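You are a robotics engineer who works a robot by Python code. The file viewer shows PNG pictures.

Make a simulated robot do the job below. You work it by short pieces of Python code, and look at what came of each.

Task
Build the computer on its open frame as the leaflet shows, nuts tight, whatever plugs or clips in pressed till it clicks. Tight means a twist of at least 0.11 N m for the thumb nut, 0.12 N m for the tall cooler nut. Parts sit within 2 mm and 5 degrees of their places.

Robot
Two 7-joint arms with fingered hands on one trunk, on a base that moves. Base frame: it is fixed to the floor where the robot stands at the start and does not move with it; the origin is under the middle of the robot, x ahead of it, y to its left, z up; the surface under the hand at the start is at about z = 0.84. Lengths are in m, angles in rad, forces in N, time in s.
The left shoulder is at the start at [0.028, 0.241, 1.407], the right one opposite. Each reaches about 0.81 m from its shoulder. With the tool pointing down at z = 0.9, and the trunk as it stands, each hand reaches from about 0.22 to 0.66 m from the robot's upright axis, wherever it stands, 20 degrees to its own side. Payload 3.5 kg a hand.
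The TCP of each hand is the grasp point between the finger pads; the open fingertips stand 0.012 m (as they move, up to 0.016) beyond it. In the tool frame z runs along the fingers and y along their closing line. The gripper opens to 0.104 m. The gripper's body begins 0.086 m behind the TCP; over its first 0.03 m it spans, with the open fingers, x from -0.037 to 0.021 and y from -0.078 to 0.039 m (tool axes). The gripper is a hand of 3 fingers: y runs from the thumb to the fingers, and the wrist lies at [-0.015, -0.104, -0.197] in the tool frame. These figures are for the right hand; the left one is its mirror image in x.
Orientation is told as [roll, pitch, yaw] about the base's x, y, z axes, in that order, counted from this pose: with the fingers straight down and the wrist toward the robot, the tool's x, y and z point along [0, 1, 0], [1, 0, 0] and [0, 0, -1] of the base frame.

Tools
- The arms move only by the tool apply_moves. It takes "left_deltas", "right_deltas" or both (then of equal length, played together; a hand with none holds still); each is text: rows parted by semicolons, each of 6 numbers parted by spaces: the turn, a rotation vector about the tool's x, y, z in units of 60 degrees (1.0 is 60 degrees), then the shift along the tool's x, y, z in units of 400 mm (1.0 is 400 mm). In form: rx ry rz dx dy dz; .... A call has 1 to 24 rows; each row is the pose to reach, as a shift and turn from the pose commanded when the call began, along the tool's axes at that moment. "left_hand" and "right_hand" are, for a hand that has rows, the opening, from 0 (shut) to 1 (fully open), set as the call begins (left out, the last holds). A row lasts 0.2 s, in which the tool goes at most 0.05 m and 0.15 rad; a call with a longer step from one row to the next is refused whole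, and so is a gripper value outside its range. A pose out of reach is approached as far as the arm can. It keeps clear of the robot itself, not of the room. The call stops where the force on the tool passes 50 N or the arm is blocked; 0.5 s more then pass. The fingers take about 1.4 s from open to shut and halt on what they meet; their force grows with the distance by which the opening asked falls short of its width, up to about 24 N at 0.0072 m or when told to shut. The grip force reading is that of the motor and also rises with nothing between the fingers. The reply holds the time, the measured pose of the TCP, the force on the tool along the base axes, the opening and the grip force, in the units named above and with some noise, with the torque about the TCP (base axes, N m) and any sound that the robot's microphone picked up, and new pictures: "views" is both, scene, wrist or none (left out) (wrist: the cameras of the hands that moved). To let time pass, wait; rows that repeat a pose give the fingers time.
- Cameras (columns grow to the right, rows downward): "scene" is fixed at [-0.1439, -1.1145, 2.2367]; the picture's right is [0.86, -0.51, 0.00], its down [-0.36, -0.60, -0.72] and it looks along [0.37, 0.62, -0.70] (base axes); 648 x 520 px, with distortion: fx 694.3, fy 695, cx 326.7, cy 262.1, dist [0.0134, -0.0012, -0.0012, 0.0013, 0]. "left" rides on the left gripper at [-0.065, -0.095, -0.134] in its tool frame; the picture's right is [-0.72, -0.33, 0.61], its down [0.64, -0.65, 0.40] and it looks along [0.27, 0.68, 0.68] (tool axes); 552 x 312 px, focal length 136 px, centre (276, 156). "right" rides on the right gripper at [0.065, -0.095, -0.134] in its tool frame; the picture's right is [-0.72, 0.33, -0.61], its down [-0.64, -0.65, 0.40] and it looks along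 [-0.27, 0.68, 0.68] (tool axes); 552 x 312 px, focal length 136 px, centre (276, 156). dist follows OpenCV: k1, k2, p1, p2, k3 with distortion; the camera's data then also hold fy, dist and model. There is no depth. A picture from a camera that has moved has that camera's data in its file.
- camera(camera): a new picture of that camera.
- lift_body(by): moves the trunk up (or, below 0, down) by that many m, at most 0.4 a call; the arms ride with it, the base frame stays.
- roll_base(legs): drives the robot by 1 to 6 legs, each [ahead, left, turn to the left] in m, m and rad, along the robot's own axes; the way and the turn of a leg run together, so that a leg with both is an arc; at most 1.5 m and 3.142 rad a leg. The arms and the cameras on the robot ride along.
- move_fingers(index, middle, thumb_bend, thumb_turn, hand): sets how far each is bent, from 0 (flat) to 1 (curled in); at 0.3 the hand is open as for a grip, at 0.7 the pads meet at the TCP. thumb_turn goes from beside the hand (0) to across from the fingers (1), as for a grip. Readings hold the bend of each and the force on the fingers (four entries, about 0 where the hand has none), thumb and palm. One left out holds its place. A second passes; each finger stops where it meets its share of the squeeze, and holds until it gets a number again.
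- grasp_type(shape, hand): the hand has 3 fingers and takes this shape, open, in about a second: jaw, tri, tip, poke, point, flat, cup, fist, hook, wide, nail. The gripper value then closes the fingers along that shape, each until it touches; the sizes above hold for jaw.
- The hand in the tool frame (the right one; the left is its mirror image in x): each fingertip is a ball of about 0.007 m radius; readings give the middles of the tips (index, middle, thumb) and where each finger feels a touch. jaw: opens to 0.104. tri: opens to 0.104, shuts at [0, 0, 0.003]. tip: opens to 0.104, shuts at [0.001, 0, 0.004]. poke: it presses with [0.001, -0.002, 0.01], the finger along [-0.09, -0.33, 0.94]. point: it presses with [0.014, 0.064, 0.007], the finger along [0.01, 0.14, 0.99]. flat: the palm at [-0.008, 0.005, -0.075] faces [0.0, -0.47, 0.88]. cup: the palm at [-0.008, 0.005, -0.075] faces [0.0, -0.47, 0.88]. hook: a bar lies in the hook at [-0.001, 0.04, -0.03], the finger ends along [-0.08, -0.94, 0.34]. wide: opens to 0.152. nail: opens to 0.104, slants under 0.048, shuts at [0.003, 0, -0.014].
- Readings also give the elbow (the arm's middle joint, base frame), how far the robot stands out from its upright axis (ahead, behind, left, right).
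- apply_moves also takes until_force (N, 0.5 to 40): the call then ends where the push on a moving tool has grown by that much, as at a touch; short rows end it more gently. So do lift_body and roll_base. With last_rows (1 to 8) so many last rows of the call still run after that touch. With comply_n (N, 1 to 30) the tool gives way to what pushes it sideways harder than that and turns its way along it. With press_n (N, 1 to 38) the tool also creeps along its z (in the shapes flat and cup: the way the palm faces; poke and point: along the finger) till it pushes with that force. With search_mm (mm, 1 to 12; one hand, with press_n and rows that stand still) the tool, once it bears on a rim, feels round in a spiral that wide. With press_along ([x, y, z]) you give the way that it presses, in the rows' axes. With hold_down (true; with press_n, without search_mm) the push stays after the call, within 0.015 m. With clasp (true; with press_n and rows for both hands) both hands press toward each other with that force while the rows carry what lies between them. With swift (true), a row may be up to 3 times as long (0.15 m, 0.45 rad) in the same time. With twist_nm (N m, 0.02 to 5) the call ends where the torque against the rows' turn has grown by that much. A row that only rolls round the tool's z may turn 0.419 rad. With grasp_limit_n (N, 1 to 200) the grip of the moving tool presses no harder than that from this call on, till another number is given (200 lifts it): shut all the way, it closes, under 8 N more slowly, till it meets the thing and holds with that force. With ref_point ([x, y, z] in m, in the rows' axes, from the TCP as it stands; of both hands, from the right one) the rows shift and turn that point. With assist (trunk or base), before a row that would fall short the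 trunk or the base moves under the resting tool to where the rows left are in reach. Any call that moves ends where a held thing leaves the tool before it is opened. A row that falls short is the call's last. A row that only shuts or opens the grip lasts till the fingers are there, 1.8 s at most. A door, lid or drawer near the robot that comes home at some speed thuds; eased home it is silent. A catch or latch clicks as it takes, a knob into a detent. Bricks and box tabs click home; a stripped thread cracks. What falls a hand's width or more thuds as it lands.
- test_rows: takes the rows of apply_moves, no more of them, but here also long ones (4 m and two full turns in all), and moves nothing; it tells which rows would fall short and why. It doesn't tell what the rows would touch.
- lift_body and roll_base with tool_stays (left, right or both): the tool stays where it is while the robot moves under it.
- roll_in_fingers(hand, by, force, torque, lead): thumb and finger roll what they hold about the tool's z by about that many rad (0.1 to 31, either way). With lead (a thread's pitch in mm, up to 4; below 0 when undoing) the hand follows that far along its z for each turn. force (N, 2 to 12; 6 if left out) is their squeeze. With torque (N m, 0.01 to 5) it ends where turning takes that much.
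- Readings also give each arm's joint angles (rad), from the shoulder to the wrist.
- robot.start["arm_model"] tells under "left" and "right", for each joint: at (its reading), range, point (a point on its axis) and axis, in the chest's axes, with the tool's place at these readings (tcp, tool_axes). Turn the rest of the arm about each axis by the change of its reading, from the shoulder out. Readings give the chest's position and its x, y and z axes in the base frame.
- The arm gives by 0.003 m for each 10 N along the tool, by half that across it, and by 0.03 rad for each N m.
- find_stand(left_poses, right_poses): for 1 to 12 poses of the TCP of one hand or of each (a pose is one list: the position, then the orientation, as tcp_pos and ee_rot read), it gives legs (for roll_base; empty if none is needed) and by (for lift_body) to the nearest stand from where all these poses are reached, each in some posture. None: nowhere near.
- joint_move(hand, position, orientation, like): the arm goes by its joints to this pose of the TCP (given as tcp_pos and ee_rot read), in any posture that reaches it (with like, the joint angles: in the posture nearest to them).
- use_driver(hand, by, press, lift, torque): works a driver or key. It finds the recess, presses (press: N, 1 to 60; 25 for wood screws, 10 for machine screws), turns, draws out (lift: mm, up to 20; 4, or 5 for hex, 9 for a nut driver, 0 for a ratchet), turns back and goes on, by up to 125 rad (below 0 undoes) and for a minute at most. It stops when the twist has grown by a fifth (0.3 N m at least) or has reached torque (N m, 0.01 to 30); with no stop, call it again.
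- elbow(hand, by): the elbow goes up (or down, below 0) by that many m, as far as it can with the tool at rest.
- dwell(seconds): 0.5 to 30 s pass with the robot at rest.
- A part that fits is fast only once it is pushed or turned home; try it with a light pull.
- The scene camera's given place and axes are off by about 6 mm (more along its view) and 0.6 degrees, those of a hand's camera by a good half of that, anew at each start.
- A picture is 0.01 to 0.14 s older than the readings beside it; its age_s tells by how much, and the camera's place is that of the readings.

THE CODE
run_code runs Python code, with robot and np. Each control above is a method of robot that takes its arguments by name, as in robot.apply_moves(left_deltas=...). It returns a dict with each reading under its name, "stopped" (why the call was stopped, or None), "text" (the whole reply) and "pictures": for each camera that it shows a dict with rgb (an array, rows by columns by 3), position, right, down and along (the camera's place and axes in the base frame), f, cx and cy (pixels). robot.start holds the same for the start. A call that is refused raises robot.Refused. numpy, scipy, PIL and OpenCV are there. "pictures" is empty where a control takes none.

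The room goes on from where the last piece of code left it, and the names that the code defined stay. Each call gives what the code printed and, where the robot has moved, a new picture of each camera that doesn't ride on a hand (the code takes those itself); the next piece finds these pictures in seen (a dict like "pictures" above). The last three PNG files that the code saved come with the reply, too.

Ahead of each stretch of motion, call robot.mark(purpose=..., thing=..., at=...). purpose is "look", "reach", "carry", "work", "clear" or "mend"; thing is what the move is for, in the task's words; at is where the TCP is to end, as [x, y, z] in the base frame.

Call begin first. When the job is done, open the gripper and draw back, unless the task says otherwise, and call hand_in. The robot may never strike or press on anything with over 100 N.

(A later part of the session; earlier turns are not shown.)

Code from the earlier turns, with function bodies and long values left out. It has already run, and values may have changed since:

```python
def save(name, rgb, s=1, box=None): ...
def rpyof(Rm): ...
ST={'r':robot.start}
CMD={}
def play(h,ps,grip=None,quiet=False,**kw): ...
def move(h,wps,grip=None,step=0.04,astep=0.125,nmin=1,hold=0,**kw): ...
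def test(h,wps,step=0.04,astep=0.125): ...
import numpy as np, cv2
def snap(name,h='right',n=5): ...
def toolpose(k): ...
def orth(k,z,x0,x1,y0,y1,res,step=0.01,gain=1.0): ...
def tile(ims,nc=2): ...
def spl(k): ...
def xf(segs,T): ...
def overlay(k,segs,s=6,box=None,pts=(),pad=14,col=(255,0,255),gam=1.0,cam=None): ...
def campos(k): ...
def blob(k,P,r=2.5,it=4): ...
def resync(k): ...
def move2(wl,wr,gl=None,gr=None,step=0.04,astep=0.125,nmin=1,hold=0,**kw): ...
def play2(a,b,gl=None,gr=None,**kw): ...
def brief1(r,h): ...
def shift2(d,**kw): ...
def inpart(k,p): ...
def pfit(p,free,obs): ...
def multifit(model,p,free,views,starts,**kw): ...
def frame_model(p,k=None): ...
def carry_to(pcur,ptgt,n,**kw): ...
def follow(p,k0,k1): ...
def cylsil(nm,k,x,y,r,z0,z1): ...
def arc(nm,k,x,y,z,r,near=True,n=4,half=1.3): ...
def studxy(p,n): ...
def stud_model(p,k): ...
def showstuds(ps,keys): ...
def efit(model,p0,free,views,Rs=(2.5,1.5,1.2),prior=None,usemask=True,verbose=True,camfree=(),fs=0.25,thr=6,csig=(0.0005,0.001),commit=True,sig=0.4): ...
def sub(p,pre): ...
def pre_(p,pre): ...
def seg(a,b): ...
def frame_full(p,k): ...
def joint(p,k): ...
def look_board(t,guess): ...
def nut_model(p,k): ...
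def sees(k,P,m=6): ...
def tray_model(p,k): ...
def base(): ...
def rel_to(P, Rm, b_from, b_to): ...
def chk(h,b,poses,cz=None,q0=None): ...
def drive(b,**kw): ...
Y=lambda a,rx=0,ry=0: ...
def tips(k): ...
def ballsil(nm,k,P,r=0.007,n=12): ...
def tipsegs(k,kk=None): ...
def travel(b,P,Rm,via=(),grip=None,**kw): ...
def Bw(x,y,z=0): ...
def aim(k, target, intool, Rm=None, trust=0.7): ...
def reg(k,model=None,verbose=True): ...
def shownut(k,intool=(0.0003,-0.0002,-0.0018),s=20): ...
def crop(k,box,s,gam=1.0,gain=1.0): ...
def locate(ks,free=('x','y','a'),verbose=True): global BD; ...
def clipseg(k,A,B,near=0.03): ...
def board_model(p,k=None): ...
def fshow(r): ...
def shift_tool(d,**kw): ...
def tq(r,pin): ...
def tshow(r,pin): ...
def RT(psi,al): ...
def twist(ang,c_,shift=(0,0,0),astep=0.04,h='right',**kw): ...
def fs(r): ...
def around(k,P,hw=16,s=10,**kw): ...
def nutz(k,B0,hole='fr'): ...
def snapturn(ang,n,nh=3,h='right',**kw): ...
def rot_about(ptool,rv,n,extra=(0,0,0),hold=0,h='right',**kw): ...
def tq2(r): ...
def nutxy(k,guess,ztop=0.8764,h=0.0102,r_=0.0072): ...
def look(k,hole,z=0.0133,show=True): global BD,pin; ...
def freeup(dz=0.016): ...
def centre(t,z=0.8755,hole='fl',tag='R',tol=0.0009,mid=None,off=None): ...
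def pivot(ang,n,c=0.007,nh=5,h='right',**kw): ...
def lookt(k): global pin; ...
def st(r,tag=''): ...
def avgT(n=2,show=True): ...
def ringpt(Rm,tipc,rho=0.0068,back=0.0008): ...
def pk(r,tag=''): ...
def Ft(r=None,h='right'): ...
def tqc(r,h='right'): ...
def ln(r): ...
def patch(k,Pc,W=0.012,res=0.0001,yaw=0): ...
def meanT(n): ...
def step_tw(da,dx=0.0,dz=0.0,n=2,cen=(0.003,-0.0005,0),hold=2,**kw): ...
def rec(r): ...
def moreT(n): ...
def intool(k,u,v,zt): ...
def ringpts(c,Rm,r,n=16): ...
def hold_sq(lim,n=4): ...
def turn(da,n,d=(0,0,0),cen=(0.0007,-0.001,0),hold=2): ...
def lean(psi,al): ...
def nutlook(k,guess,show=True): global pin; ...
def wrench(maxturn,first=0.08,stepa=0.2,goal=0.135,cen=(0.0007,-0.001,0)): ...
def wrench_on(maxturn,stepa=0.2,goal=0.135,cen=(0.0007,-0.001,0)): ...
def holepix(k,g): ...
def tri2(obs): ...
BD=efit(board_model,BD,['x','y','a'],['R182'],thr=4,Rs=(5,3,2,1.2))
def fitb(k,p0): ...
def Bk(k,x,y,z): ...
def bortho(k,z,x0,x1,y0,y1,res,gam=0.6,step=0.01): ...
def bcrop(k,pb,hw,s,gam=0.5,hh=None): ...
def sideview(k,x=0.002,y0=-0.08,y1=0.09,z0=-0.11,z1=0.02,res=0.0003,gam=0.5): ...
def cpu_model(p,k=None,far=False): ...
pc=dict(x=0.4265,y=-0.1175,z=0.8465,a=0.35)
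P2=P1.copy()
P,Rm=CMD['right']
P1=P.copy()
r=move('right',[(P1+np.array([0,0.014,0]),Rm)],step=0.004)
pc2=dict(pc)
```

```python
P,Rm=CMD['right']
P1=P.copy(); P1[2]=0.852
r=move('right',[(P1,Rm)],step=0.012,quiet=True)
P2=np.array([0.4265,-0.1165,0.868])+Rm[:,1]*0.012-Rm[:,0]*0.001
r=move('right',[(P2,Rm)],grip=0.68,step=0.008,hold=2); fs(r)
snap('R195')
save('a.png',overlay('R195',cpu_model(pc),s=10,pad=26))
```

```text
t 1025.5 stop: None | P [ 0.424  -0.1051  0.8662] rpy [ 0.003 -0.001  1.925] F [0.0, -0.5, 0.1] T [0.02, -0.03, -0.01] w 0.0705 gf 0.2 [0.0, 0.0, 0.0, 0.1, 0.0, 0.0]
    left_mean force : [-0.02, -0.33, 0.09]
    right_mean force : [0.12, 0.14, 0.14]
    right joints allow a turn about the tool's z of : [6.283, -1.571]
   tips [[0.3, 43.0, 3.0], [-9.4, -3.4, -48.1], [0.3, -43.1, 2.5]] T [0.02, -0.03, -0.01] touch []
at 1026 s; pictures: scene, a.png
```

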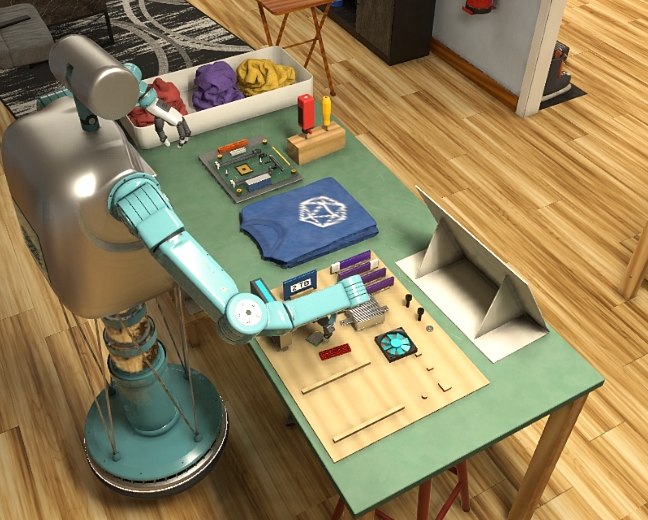

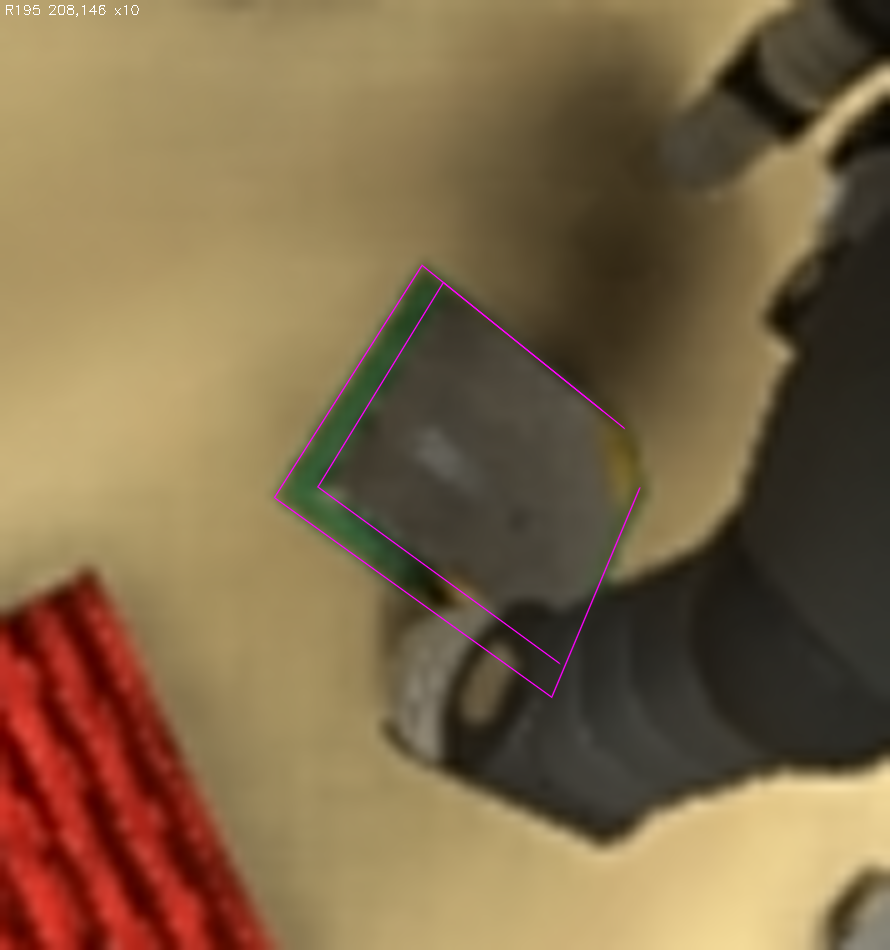

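```python
P,Rm=CMD['right']
P1=P+Rm[:,0]*0.0017; P1[2]=0.8595
r=move('right',[(P1,Rm)],step=0.004,until_force=4); fs(r)
P,Rm=CMD['right']
r=move('right',[(P+Rm[:,1]*0.022,Rm)],step=0.005,until_force=6); fs(r)
snap('R196')
pc2=dict(pc); pc2['x']+=Rm[0,1]*0.014; pc2['y']+=Rm[1,1]*0.014
save('a.png',overlay('R196',cpu_model(pc2),s=10,pad=26))
```

```text
t 1026.5 stop: None | P [ 0.4218 -0.1055  0.8588] rpy [ 0.003 -0.001  1.925] F [0.5, 0.0, -0.5] T [-0.03, -0.01, -0.01] w 0.0709 gf 0.0 [0.0, 0.0, 0.0, 0.0, 0.0, 0.1]
    right joints allow a turn about the tool's z of : [6.283, -1.571]
   tips [[0.3, 43.0, 3.0], [-9.4, -3.4, -48.1], [0.2, -44.6, 1.9]] T [-0.03, -0.01, -0.01] touch []
t 1028.0 stop: None | P [ 0.4148 -0.0861  0.8602] rpy [0.003 0.001 1.925] F [0.0, 0.5, 0.8] T [-0.04, 0.0, -0.03] w 0.0709 gf 0.0 [0.0, 0.0, 0.1, 0.0, 1.0, 0.1]
    right_touch : [None, None, [-0.0007, -0.0449, 0.01]]
    right joints allow a turn about the tool's z of : [4.189, -1.745]
   tips [[0.3, 43.0, 3.0], [-9.4, -3.4, -48.1], [0.2, -44.6, 1.9]] T [-0.04, 0.0, -0.03] touch [None, None, [-0.7, -44.9, 10.0]]
at 1028 s; pictures: scene, a.png
```

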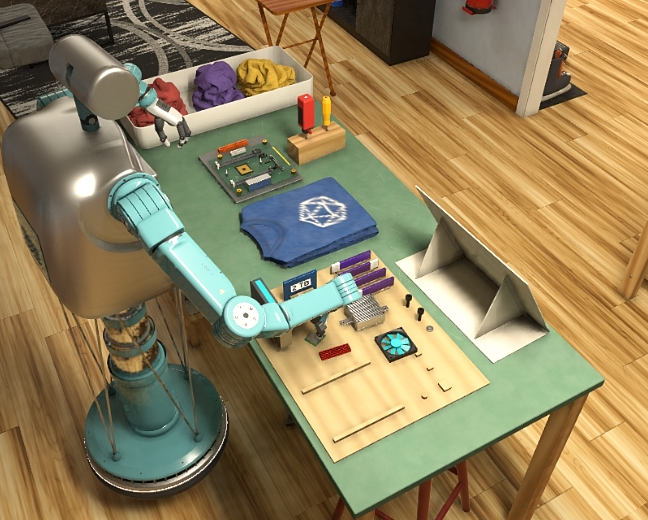

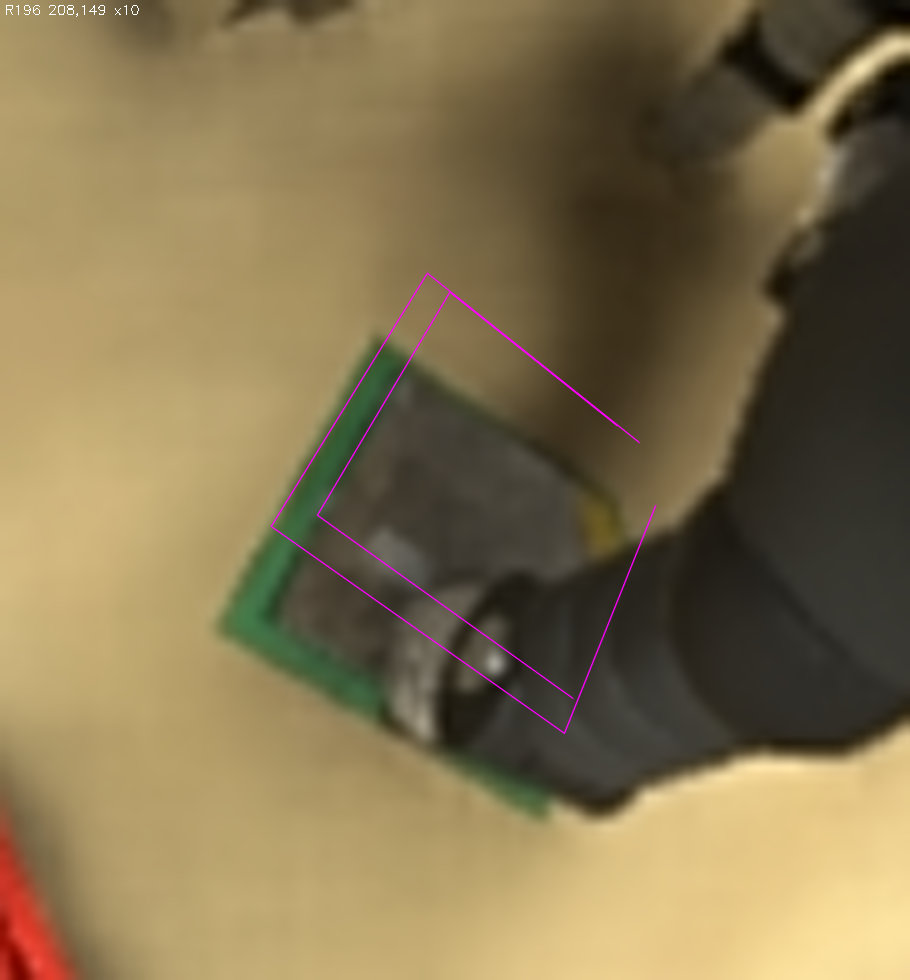

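```python
P,Rm=CMD['right']
P1=P.copy(); P1[2]-=0.003
r=move('right',[(P1,Rm)],step=0.003,hold=1); fs(r)
r=move('right',[(P1+np.array([-0.001,0.016,0]),Rm)],step=0.004); fs(r)
snap('R197')
save('a.png',overlay('R197',cpu_model(pc2),s=10,pad=26))
save('b.png',orth('R197',0.8475,0.385,0.465,-0.15,-0.07,0.0001,0.01))
```

```text
t 1028.8 stop: None | P [ 0.4152 -0.0854  0.8583] rpy [0.003 0.003 1.925] F [0.1, -0.5, 3.9] T [-0.18, -0.09, -0.04] w 0.0709 gf 0.1 [0.1, 0.1, 0.1, 0.0, 4.8, 0.0]
    right_touch : [None, None, [0.0002, -0.0426, 0.008]]
    right joints allow a turn about the tool's z of : [6.283, -1.745]
   tips [[0.3, 43.0, 3.0], [-9.4, -3.4, -48.1], [0.2, -44.6, 1.9]] T [-0.18, -0.09, -0.04] touch [None, None, [0.2, -42.6, 8.0]]
t 1030.5 stop: None | P [ 0.4145 -0.0701  0.859 ] rpy [0.001 0.008 1.922] F [-0.1, -1.8, 5.9] T [-0.2, -0.1, -0.04] w 0.0709 gf 0.0 [0.0, 0.0, 0.0, 0.0, 5.1, 0.0]
    right_touch : [None, None, [-0.002, -0.0441, 0.0086]]
    right joints allow a turn about the tool's z of : [4.014, -1.745]
   tips [[0.3, 43.0, 3.0], [-9.4, -3.4, -48.1], [-2.4, -43.6, 2.1]] T [-0.2, -0.1, -0.04] touch [None, None, [-2.0, -44.1, 8.6]]
at 1033 s; pictures: scene, a.png, b.png
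```

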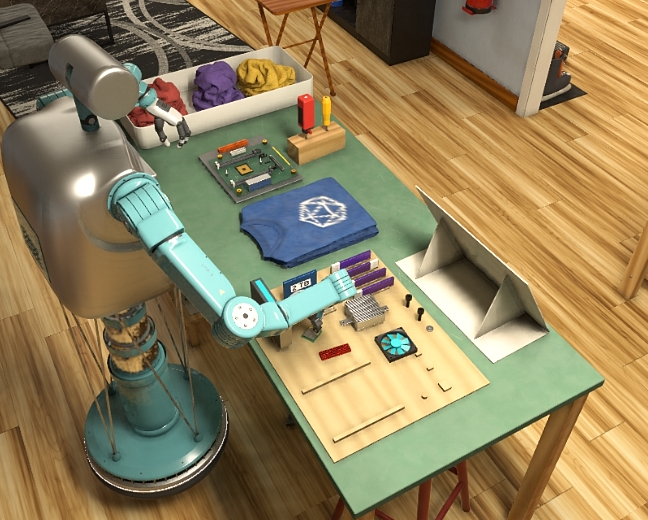

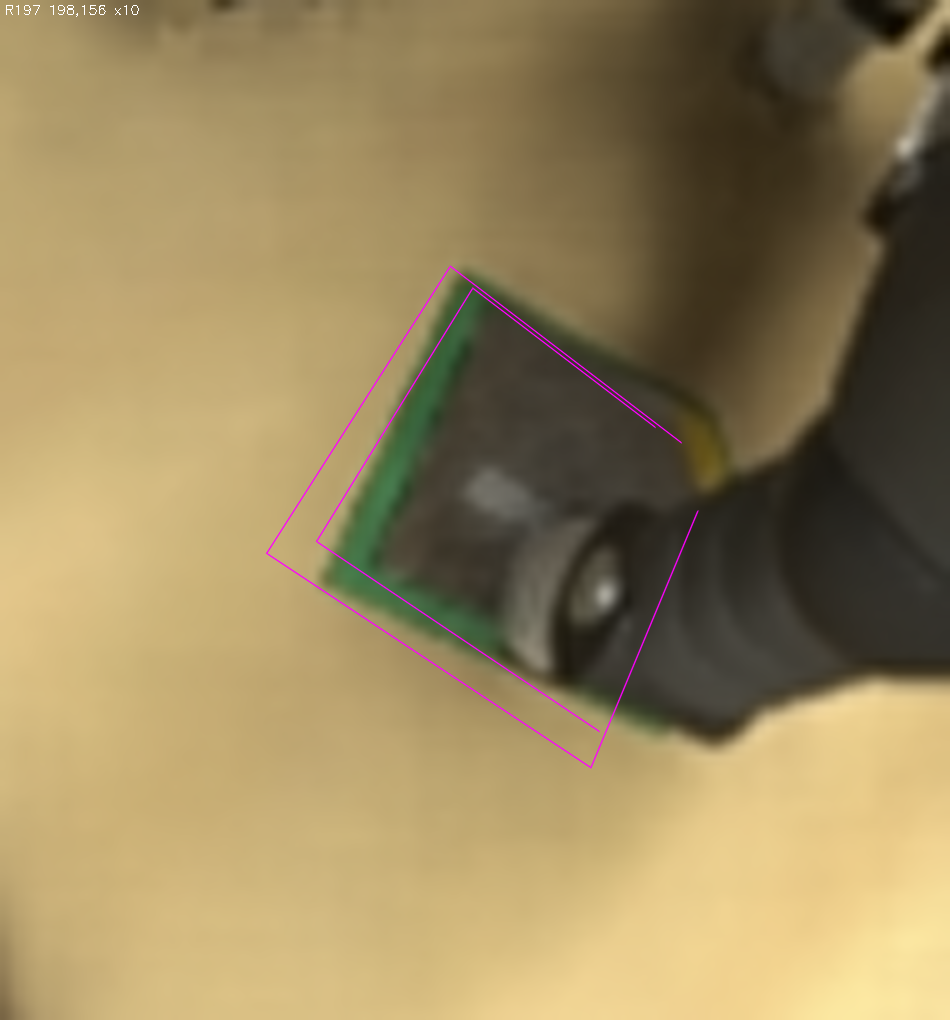

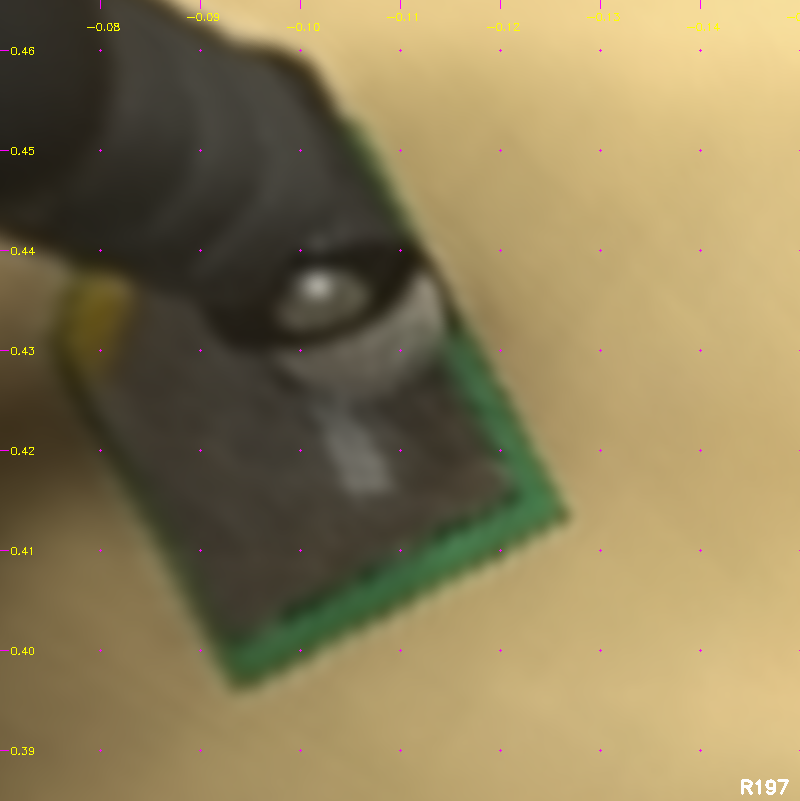

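```python
pc=dict(x=0.4238,y=-0.1001,z=0.8468,a=0.49)
u=np.array([np.cos(pc['a']),np.sin(pc['a'])]); Rm2=Y(pc['a']+np.pi/2); pp=np.array([pc['x'],pc['y']])-0.011*u
robot.mark(purpose='reach',thing='processor',at=[*pp,0.84])
P,Rm=CMD['right']; P1=P.copy(); P1[2]=0.868
r=move('right',[(P1,Rm)],step=0.012,quiet=True)
r=move('right',[(np.array([*pp,0.866]),Rm2)],grip=0.45,step=0.008,quiet=True)
r=move('right',[(np.array([*pp,0.848]),Rm2)],step=0.009); fs(r)
snap('R198')
save('a.png',overlay('R198',cpu_model(pc),s=10,pad=20))
P,Rm=toolpose('R198'); print(P, Rm.T@(np.array([pc['x'],pc['y'],0.847])-P))
```

```text
t 1036.3 stop: None | P [ 0.4137 -0.1063  0.8474] rpy [ 0.001 -0.006  2.058] F [0.2, 0.7, -0.2] T [-0.01, -0.01, -0.01] w 0.0474 gf 0.3 [0.0, 0.1, 0.0, 0.0, 0.1, 0.1]
    right joints allow a turn about the tool's z of : [1.396, -1.396]
   tips [[1.3, 30.7, -13.7], [-9.1, -4.2, -47.3], [0.6, -29.9, -13.9]] T [-0.01, -0.01, -0.01] touch []
[ 0.4135 -0.1067  0.8478] [-0.0122  0.0011  0.0008]
at 1036 s; pictures: scene, a.png
```

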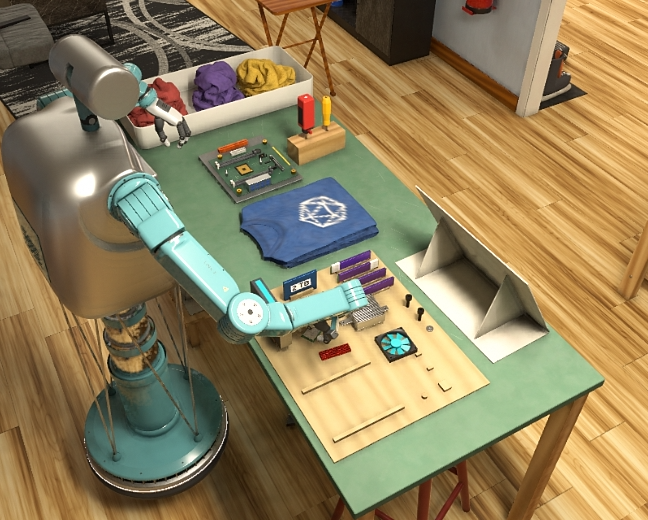

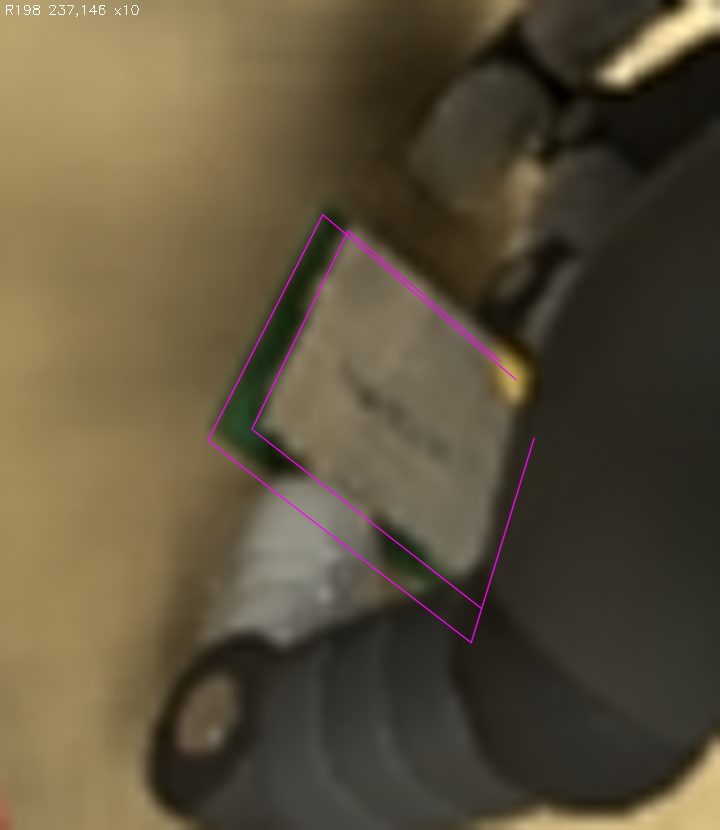

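```python
P,Rm=CMD['right']
P1=P+Rm@np.array([-0.002,0.0015,0.003]); P2=P1.copy(); P2[2]=0.833
r=move('right',[(P1,Rm),(P2,Rm)],step=0.002,until_force=3.5); fs(r)
snap('R199')
save('a.png',overlay('R199',cpu_model(pc),s=10,pad=20))
```

```text
t 1038.2 stop: stopped in row 7 (right hand): the force on the tool changed by as much as was asked; the commanded pose now lies on the row's line, as far along as the tool got | P [ 0.4144 -0.1048  0.8395] rpy [-0.001 -0.004  2.058] F [0.4, -0.6, 0.6] T [0.01, -0.01, 0.0] w 0.0476 gf 0.1 [0.3, 0.0, 0.0, 0.0, 0.5, 0.1]
    right_touch : [None, None, [-0.0034, -0.0265, -0.0059]]
    right joints allow a turn about the tool's z of : [6.283, -1.396]
    stopped in row 7 (right hand) : the force on the tool changed by as much as was asked; the commanded pose now lies on the row's line, as far along as the tool got
   tips [[1.3, 30.7, -13.7], [-9.1, -4.2, -47.3], [1.5, -30.8, -14.6]] T [0.01, -0.01, 0.0] touch [None, None, [-3.4, -26.5, -5.9]]
at 1038 s; pictures: scene, a.png
```

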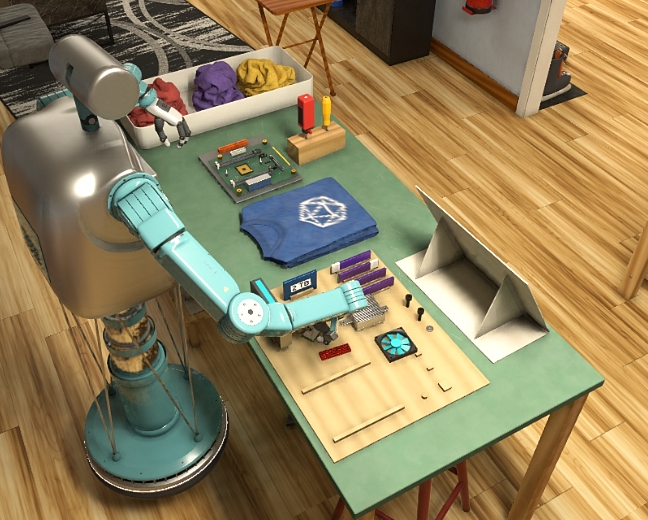

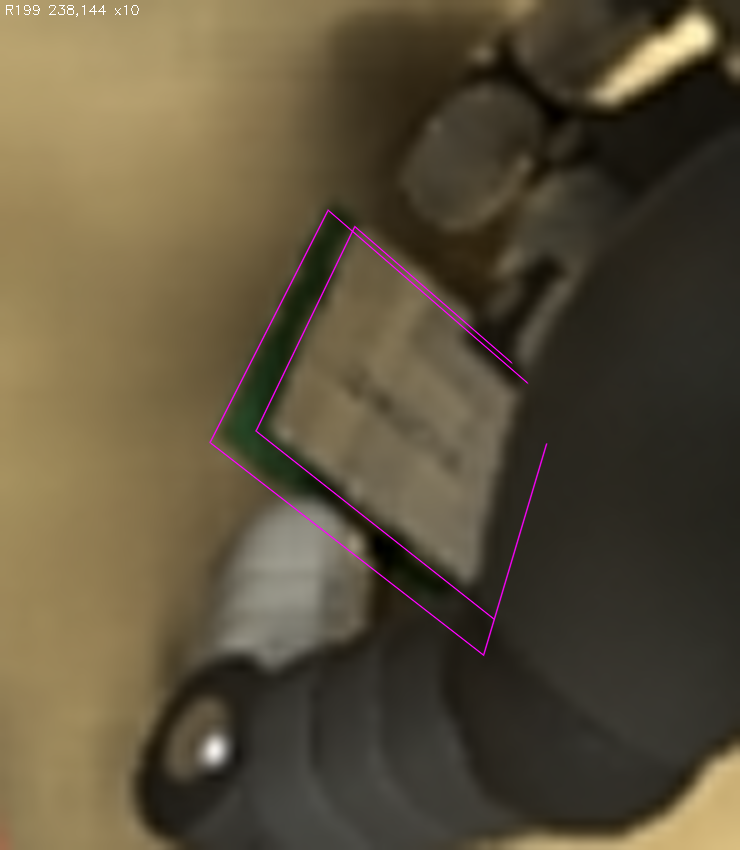

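```python
P,Rm=CMD['right']
r=play('right',[(P,Rm)]*2,press_n=3); fs(r)
r=play('right',[CMD['right']]*8,grip=0.0,press_n=3,grasp_limit_n=5); fs(r)
snap('R200')
save('a.png',overlay('R200',cpu_model(pc),s=10,pad=20))
```

```text
t 1038.8 stop: None | P [ 0.4144 -0.1048  0.8393] rpy [-0.001 -0.004  2.058] F [-1.1, -1.0, 4.7] T [-0.04, -0.05, 0.02] w 0.0469 gf 0.1 [1.5, 0.0, 0.0, 0.1, 3.3, 0.1]
    left_mean force : [0.11, 0.35, 0.02]
    right_mean force : [-0.32, -0.04, 2.24]
    right_touch : [[0.0035, 0.0283, -0.0061], None, [-0.0035, -0.0261, -0.0063]]
    right joints allow a turn about the tool's z of : [6.283, -1.396]
   tips [[1.3, 30.7, -13.7], [-9.1, -4.2, -47.3], [1.5, -30.8, -14.6]] T [-0.04, -0.05, 0.02] touch [[3.5, 28.3, -6.1], None, [-3.5, -26.1, -6.3]]
t 1040.7 stop: None | P [ 0.4153 -0.104   0.8393] rpy [-0.001 -0.006  2.058] F [1.4, 0.0, 2.6] T [0.05, 0.03, -0.02] w 0.0322 gf 5.3 [7.6, 0.1, 0.0, 0.1, 6.2, 0.0]
    left_mean force : [0.05, -0.13, -0.09]
    right_mean force : [-0.08, 0.33, 2.65]
    right_touch : [[0.0001, 0.0172, -0.0073], None, [-0.0013, -0.02, -0.0069]]
    right joints allow a turn about the tool's z of : [6.283, -1.396]
   tips [[1.9, 22.5, -13.8], [-9.0, -2.7, -53.7], [2.0, -25.3, -15.1]] T [0.05, 0.03, -0.02] touch [[0.1, 17.2, -7.3], None, [-1.3, -20.0, -6.9]]
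at 1041 s; pictures: scene, a.png
```

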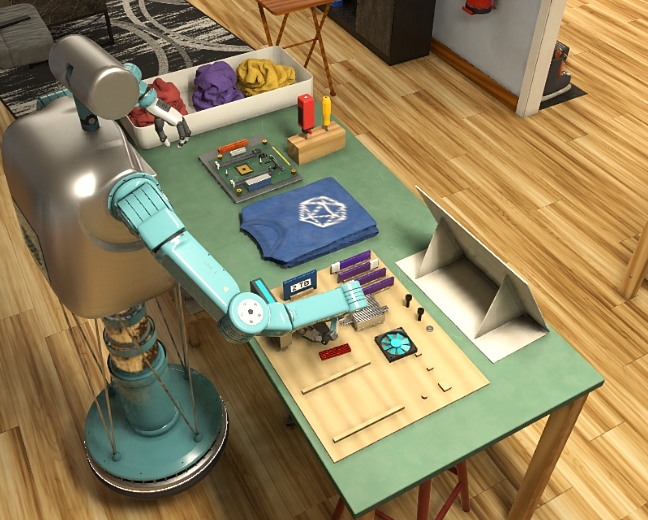

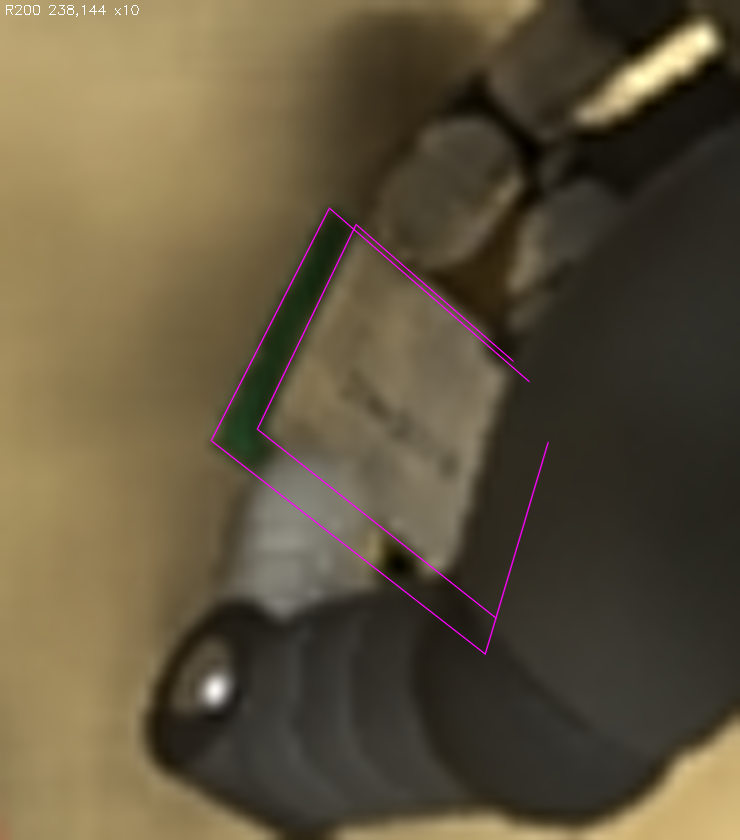

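```python
robot.mark(purpose='carry',thing='processor',at=[0.569,0.613,0.862])
P,Rm=CMD['right']; print(P)
P1=P.copy(); P1[2]=0.872
r=move('right',[(P1,Rm)],step=0.007); fs(r)
snap('R201')
save('a.png',tile([crop(k,(238,144,312,228),10) for k in ['R200','R201']]))
```

```text
[ 0.4144 -0.1048  0.8395]
t 1042.1 stop: None | P [ 0.4142 -0.1041  0.8706] rpy [ 0.001 -0.004  2.057] F [1.2, -0.8, -0.4] T [0.03, -0.02, 0.01] w 0.0314 gf 4.9 [5.4, 0.0, 0.1, 0.1, 5.3, 0.0]
    right_touch : [[-0.003, 0.0186, -0.0079], None, [-0.0013, -0.0188, -0.0064]]
    right joints allow a turn about the tool's z of : [6.283, -1.571]
   tips [[2.2, 23.0, -12.2], [-8.6, -1.7, -56.6], [2.0, -25.3, -15.1]] T [0.03, -0.02, 0.01] touch [[-3.0, 18.6, -7.9], None, [-1.3, -18.8, -6.4]]
at 1042 s; pictures: scene, a.png
```

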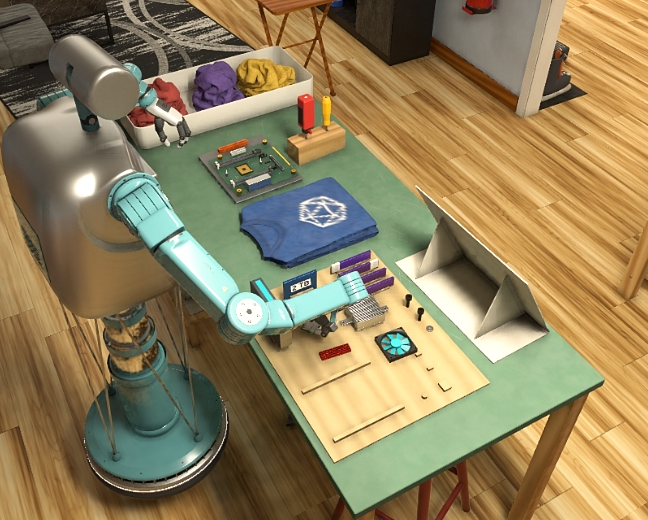

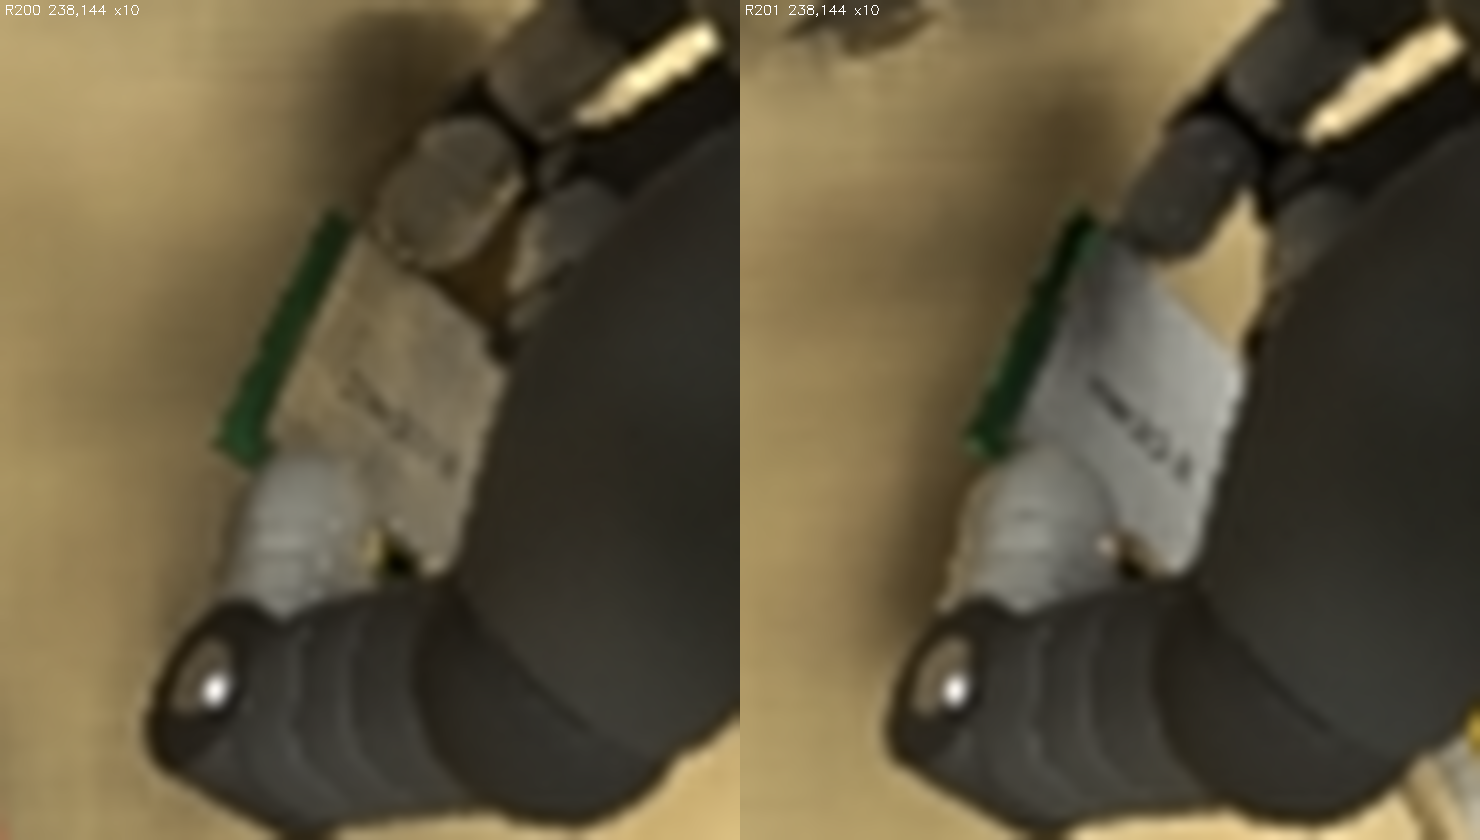

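```python
print(BD)
tgt=Bw(-0.030,0.004+0.012,0); print(tgt)
for b in [(0.06,0.66,0.3),(0.06,0.62,0.25),(0.06,0.66,0.15)]:
    print(b); chk('right',b,[((*tgt[:2],0.97),Y(0.02)),((*tgt[:2],0.86),Y(0.02))],q0=np.array([-0.5,1.2,0.1,1.7,1.5,-0.4,-0.1]))
```

```text
{'x': np.float64(0.5990697573013974), 'y': np.float64(0.5995425951790214), 'z': np.float64(0.863205544229612), 'a': np.float64(0.020875168263550008), 'rx': np.float64(0.00029926980329985086), 'ry': np.float64(0.0008830054090594684), 'hx': np.float64(0.10988255612983232), 'hy': np.float64(0.11004804520959553), 'sx': np.float64(-0.02989126938107994), 'sy': np.float64(0.003789602603426843), 'gx': np.float64(0.017666074696904354), 'gy': np.float64(0.02132603379683024), 'gz': np.float64(0.0039333283410443), 'dx': np.float64(0.005314879001465102), 'dy': np.float64(0.006208545455990839), 'bx': np.float64(0.0557981067482938), 'by': np.float64(0.0706724021192649), 'bz': np.float64(0.002886022315225125), 'br': np.float64(0.012021105249070286), 'th': 0.0}
[0.5687 0.6149 0.8632]
(0.06, 0.66, 0.3)
   [0.569 0.615 0.97 ] err 0.0 [ 0.46  0.34 -0.5   1.99  0.06 -1.74  0.79] marg 0.26 elb [0.32 0.4  1.03]
   [0.569 0.615 0.86 ] err 0.0 [ 0.32  0.35 -0.56  1.77 -0.04 -1.4   0.88] marg 0.61 elb [0.29 0.39 1.01]
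(0.06, 0.62, 0.25)
   [0.569 0.615 0.97 ] err 0.0 [ 0.54  0.19 -0.59  1.85 -0.02 -1.73  0.79] marg 0.27 elb [0.32 0.4  1.04]
   [0.569 0.615 0.86 ] err 0.0 [ 0.41  0.2  -0.65  1.63 -0.1  -1.4   0.88] marg 0.6 elb [0.29 0.38 1.02]
(0.06, 0.66, 0.15)
   [0.569 0.615 0.97 ] err 0.0 [ 0.56  0.19 -0.6   1.84  0.04 -1.68  0.72] marg 0.32 elb [0.3  0.41 1.04]
   [0.569 0.615 0.86 ] err 0.0 [ 0.43  0.21 -0.65  1.61 -0.05 -1.35  0.8 ] marg 0.61 elb [0.27 0.4  1.02]
at 1042 s; pictures: none, as the robot has not moved
```

```python
bF=np.array([0.06,0.64,0.25])
Pm,Rmm=rel_to(np.array([0.569,0.60,0.965]),Y(0.02),base(),bF); print(Pm,rpyof(Rmm))
wps=[(np.array([0.425,-0.10,0.915]),Y(1.75)),(np.array([0.45,-0.06,0.965]),Y(1.0)),(Pm,Rmm)]
print(test('right',wps))
r=move('right',wps,step=0.03,astep=0.11); fs(r)
snap('R202')
save('a.png',tile([crop(k,(238,144,312,228),10) for k in ['R201','R202']]))
```

```text
[0.5354 0.1644 0.965 ] [ 0.     0.    -0.134]
every row is in reach
right fingertips at the last pose, as now bent (base frame): [[0.559, 0.164, 0.975], [0.533, 0.157, 1.019], [0.512, 0.171, 0.977]]
t 1043.3 stop: stopped in row 5 (right hand): the held thing left the tool; the commanded pose is now the measured one | P [ 0.4262 -0.0991  0.9114] rpy [0.003 0.002 1.758] F [0.9, -0.2, -0.2] T [0.01, -0.01, -0.01] w 0.0183 gf 0.0 [0.0, 0.0, 0.0, 0.0, 0.0, 0.0]
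    right joints allow a turn about the tool's z of : [6.109, -1.92]
    stopped in row 5 (right hand) : the held thing left the tool; the commanded pose is now the measured one
   tips [[2.4, 13.7, -13.2], [-8.8, -4.3, -48.2], [2.5, -18.8, -14.7]] T [0.01, -0.01, -0.01] touch []
at 1044 s; pictures: scene, a.png
```

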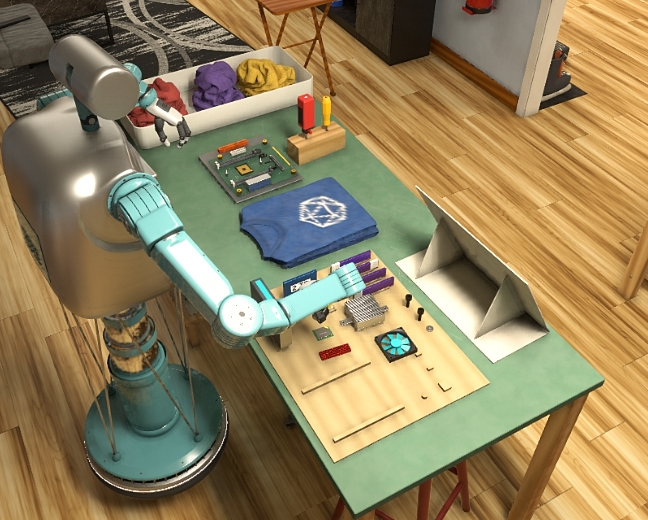

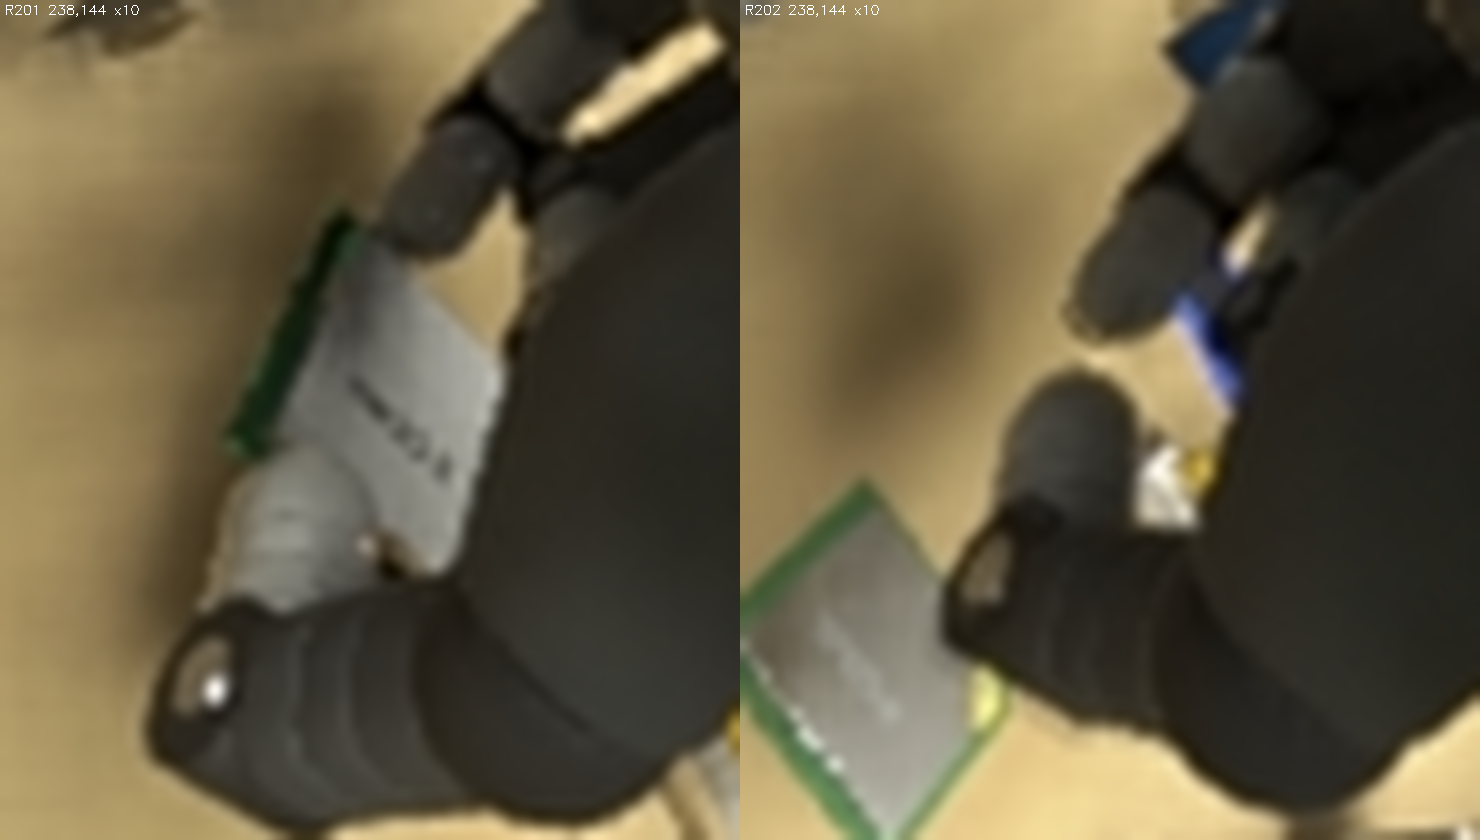

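```python
print(ST['r']['text'][-600:])
save('a.png',orth('R202',0.8475,0.37,0.47,-0.16,-0.06,0.000125,0.01))
```

```text
], [-0.0088, -0.0043, -0.0482], [0.0025, -0.0188, -0.0147]]
right_joint angles: [0.232, 1.1, -0.239, 1.504, 1.752, -1.529, -1.655]
right_elbow: [0.1841, -0.2129, 1.1458]
right joints allow a turn about the tool's z of: [6.109, -1.92]
trunk travel left (down, up): [-0.378, 0.376]
robot x, y, heading: [0.0386, 0.2819, 0.096]
stands out: [0.412, 0.24, 0.529, 0.587]
chest position: [0.0642, 0.285, 1.284]
chest axes: [[0.9925, 0.0974, -0.0736], [-0.0977, 0.9952, 0.0001], [0.0732, 0.0071, 0.9973]]
stopped in row 5 (right hand): the held thing left the tool; the commanded pose is now the measured one
at 1044 s; pictures: a.png
```

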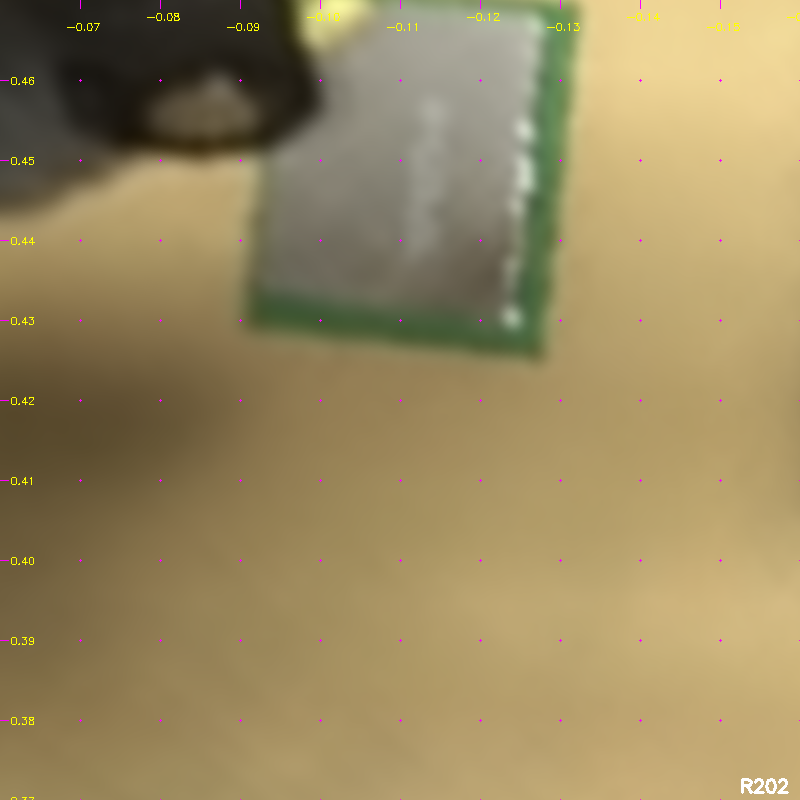

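```python
pc=dict(x=0.4486,y=-0.1115,z=0.8468,a=-0.105)
Rm2=Y(pc['a']+np.pi/2); pp=np.array([pc['x'],pc['y'],0])+Rm2[:,1]*0.0015-Rm2[:,0]*0.001
robot.mark(purpose='mend',thing='processor',at=[*pp[:2],0.841])
r=move('right',[(np.array([*pp[:2],0.868]),Rm2)],grip=0.40,step=0.016,astep=0.09,quiet=True)
r=move('right',[(np.array([*pp[:2],0.850]),Rm2)],step=0.009); fs(r)
snap('R203')
save('a.png',overlay('R203',cpu_model(pc),s=10,pad=24))
P,Rm=toolpose('R203'); print(P, Rm.T@(np.array([pc['x'],pc['y'],0.847])-P))
```

```text
t 1045.8 stop: None | P [ 0.4474 -0.1098  0.8503] rpy [0.005 0.001 1.464] F [-0.1, -0.3, 0.1] T [0.03, -0.01, -0.01] w 0.0418 gf 0.0 [0.1, 0.1, 0.0, 0.0, 0.0, 0.0]
    right joints allow a turn about the tool's z of : [5.585, -1.92]
   tips [[0.2, 28.2, -14.6], [-8.5, -4.6, -46.2], [0.8, -28.9, -14.5]] T [0.03, -0.01, -0.01] touch []
[ 0.4473 -0.1095  0.8505] [-0.0015 -0.0018  0.0035]
at 1046 s; pictures: scene, a.png
```

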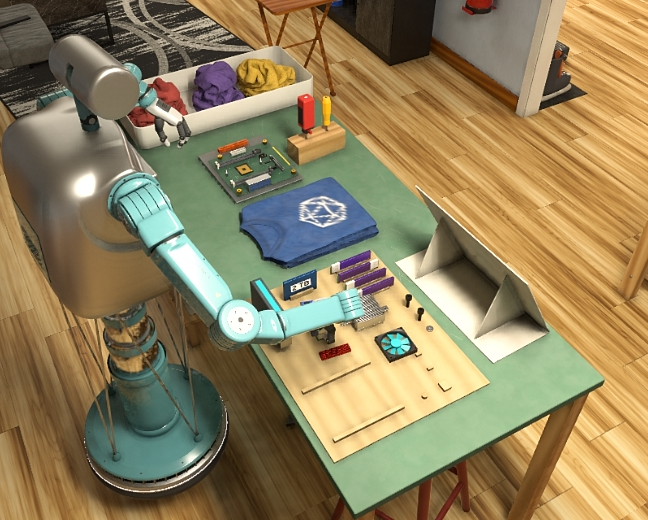

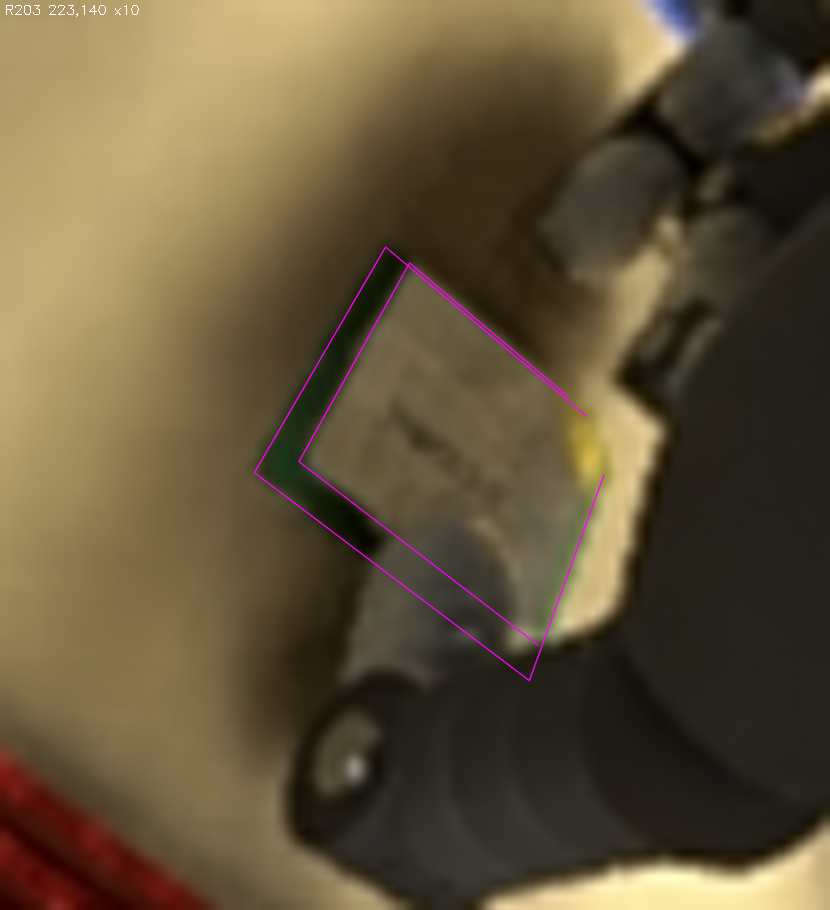

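```python
P,Rm=CMD['right']
P1=P+Rm@np.array([-0.0025,0.0,0.005]); P2=P1.copy(); P2[2]=0.834
r=move('right',[(P1,Rm),(P2,Rm)],step=0.002,until_force=3.5); fs(r); print(CMD['right'][0])
```

```text
t 1048.2 stop: stopped in row 9 (right hand): the force on the tool changed by as much as was asked; the commanded pose now lies on the row's line, as far along as the tool got | P [ 0.4515 -0.1105  0.8393] rpy [0.003 0.001 1.464] F [0.9, -0.9, 2.1] T [0.02, 0.0, -0.02] w 0.042 gf 0.0 [1.5, 0.0, 0.0, 0.1, 0.0, 0.1]
    right_touch : [[0.0048, 0.0235, -0.0066], None, None]
    right joints allow a turn about the tool's z of : [5.411, -1.92]
    stopped in row 9 (right hand) : the force on the tool changed by as much as was asked; the commanded pose now lies on the row's line, as far along as the tool got
   tips [[1.6, 26.9, -14.5], [-8.5, -4.6, -46.2], [0.8, -28.9, -14.5]] T [0.02, 0.0, -0.02] touch [[4.8, 23.5, -6.6], None, None]
[ 0.4515 -0.1105  0.8393]
at 1048 s; pictures: scene
```

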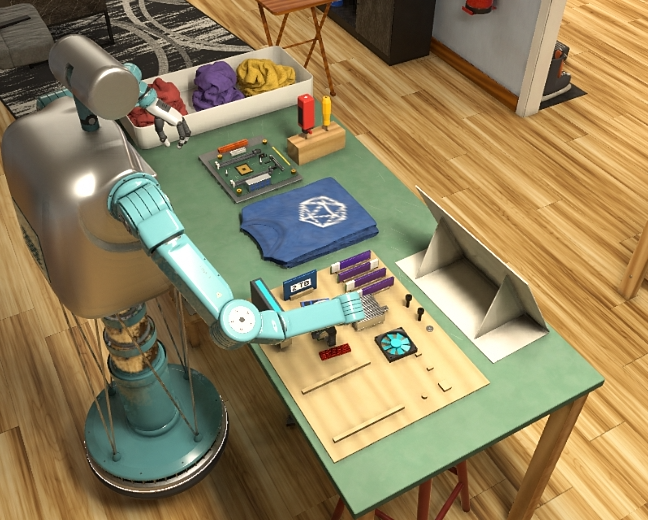

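```python
P,Rm=CMD['right']
P1=P+Rm@np.array([0.0012,0,-0.0022])
r=move('right',[(P1,Rm)],hold=1); fs(r)
```

```text
t 1049.1 stop: None | P [ 0.4489 -0.1104  0.8397] rpy [0.005 0.003 1.464] F [0.5, -0.6, 0.2] T [-0.03, 0.01, -0.01] w 0.0421 gf 0.1 [0.0, 0.1, 0.0, 0.0, 0.0, 0.0]
    right joints allow a turn about the tool's z of : [5.411, -1.92]
   tips [[0.3, 28.2, -12.5], [-8.5, -4.6, -46.2], [0.8, -28.9, -14.5]] T [-0.03, 0.01, -0.01] touch []
at 1049 s; pictures: scene
```

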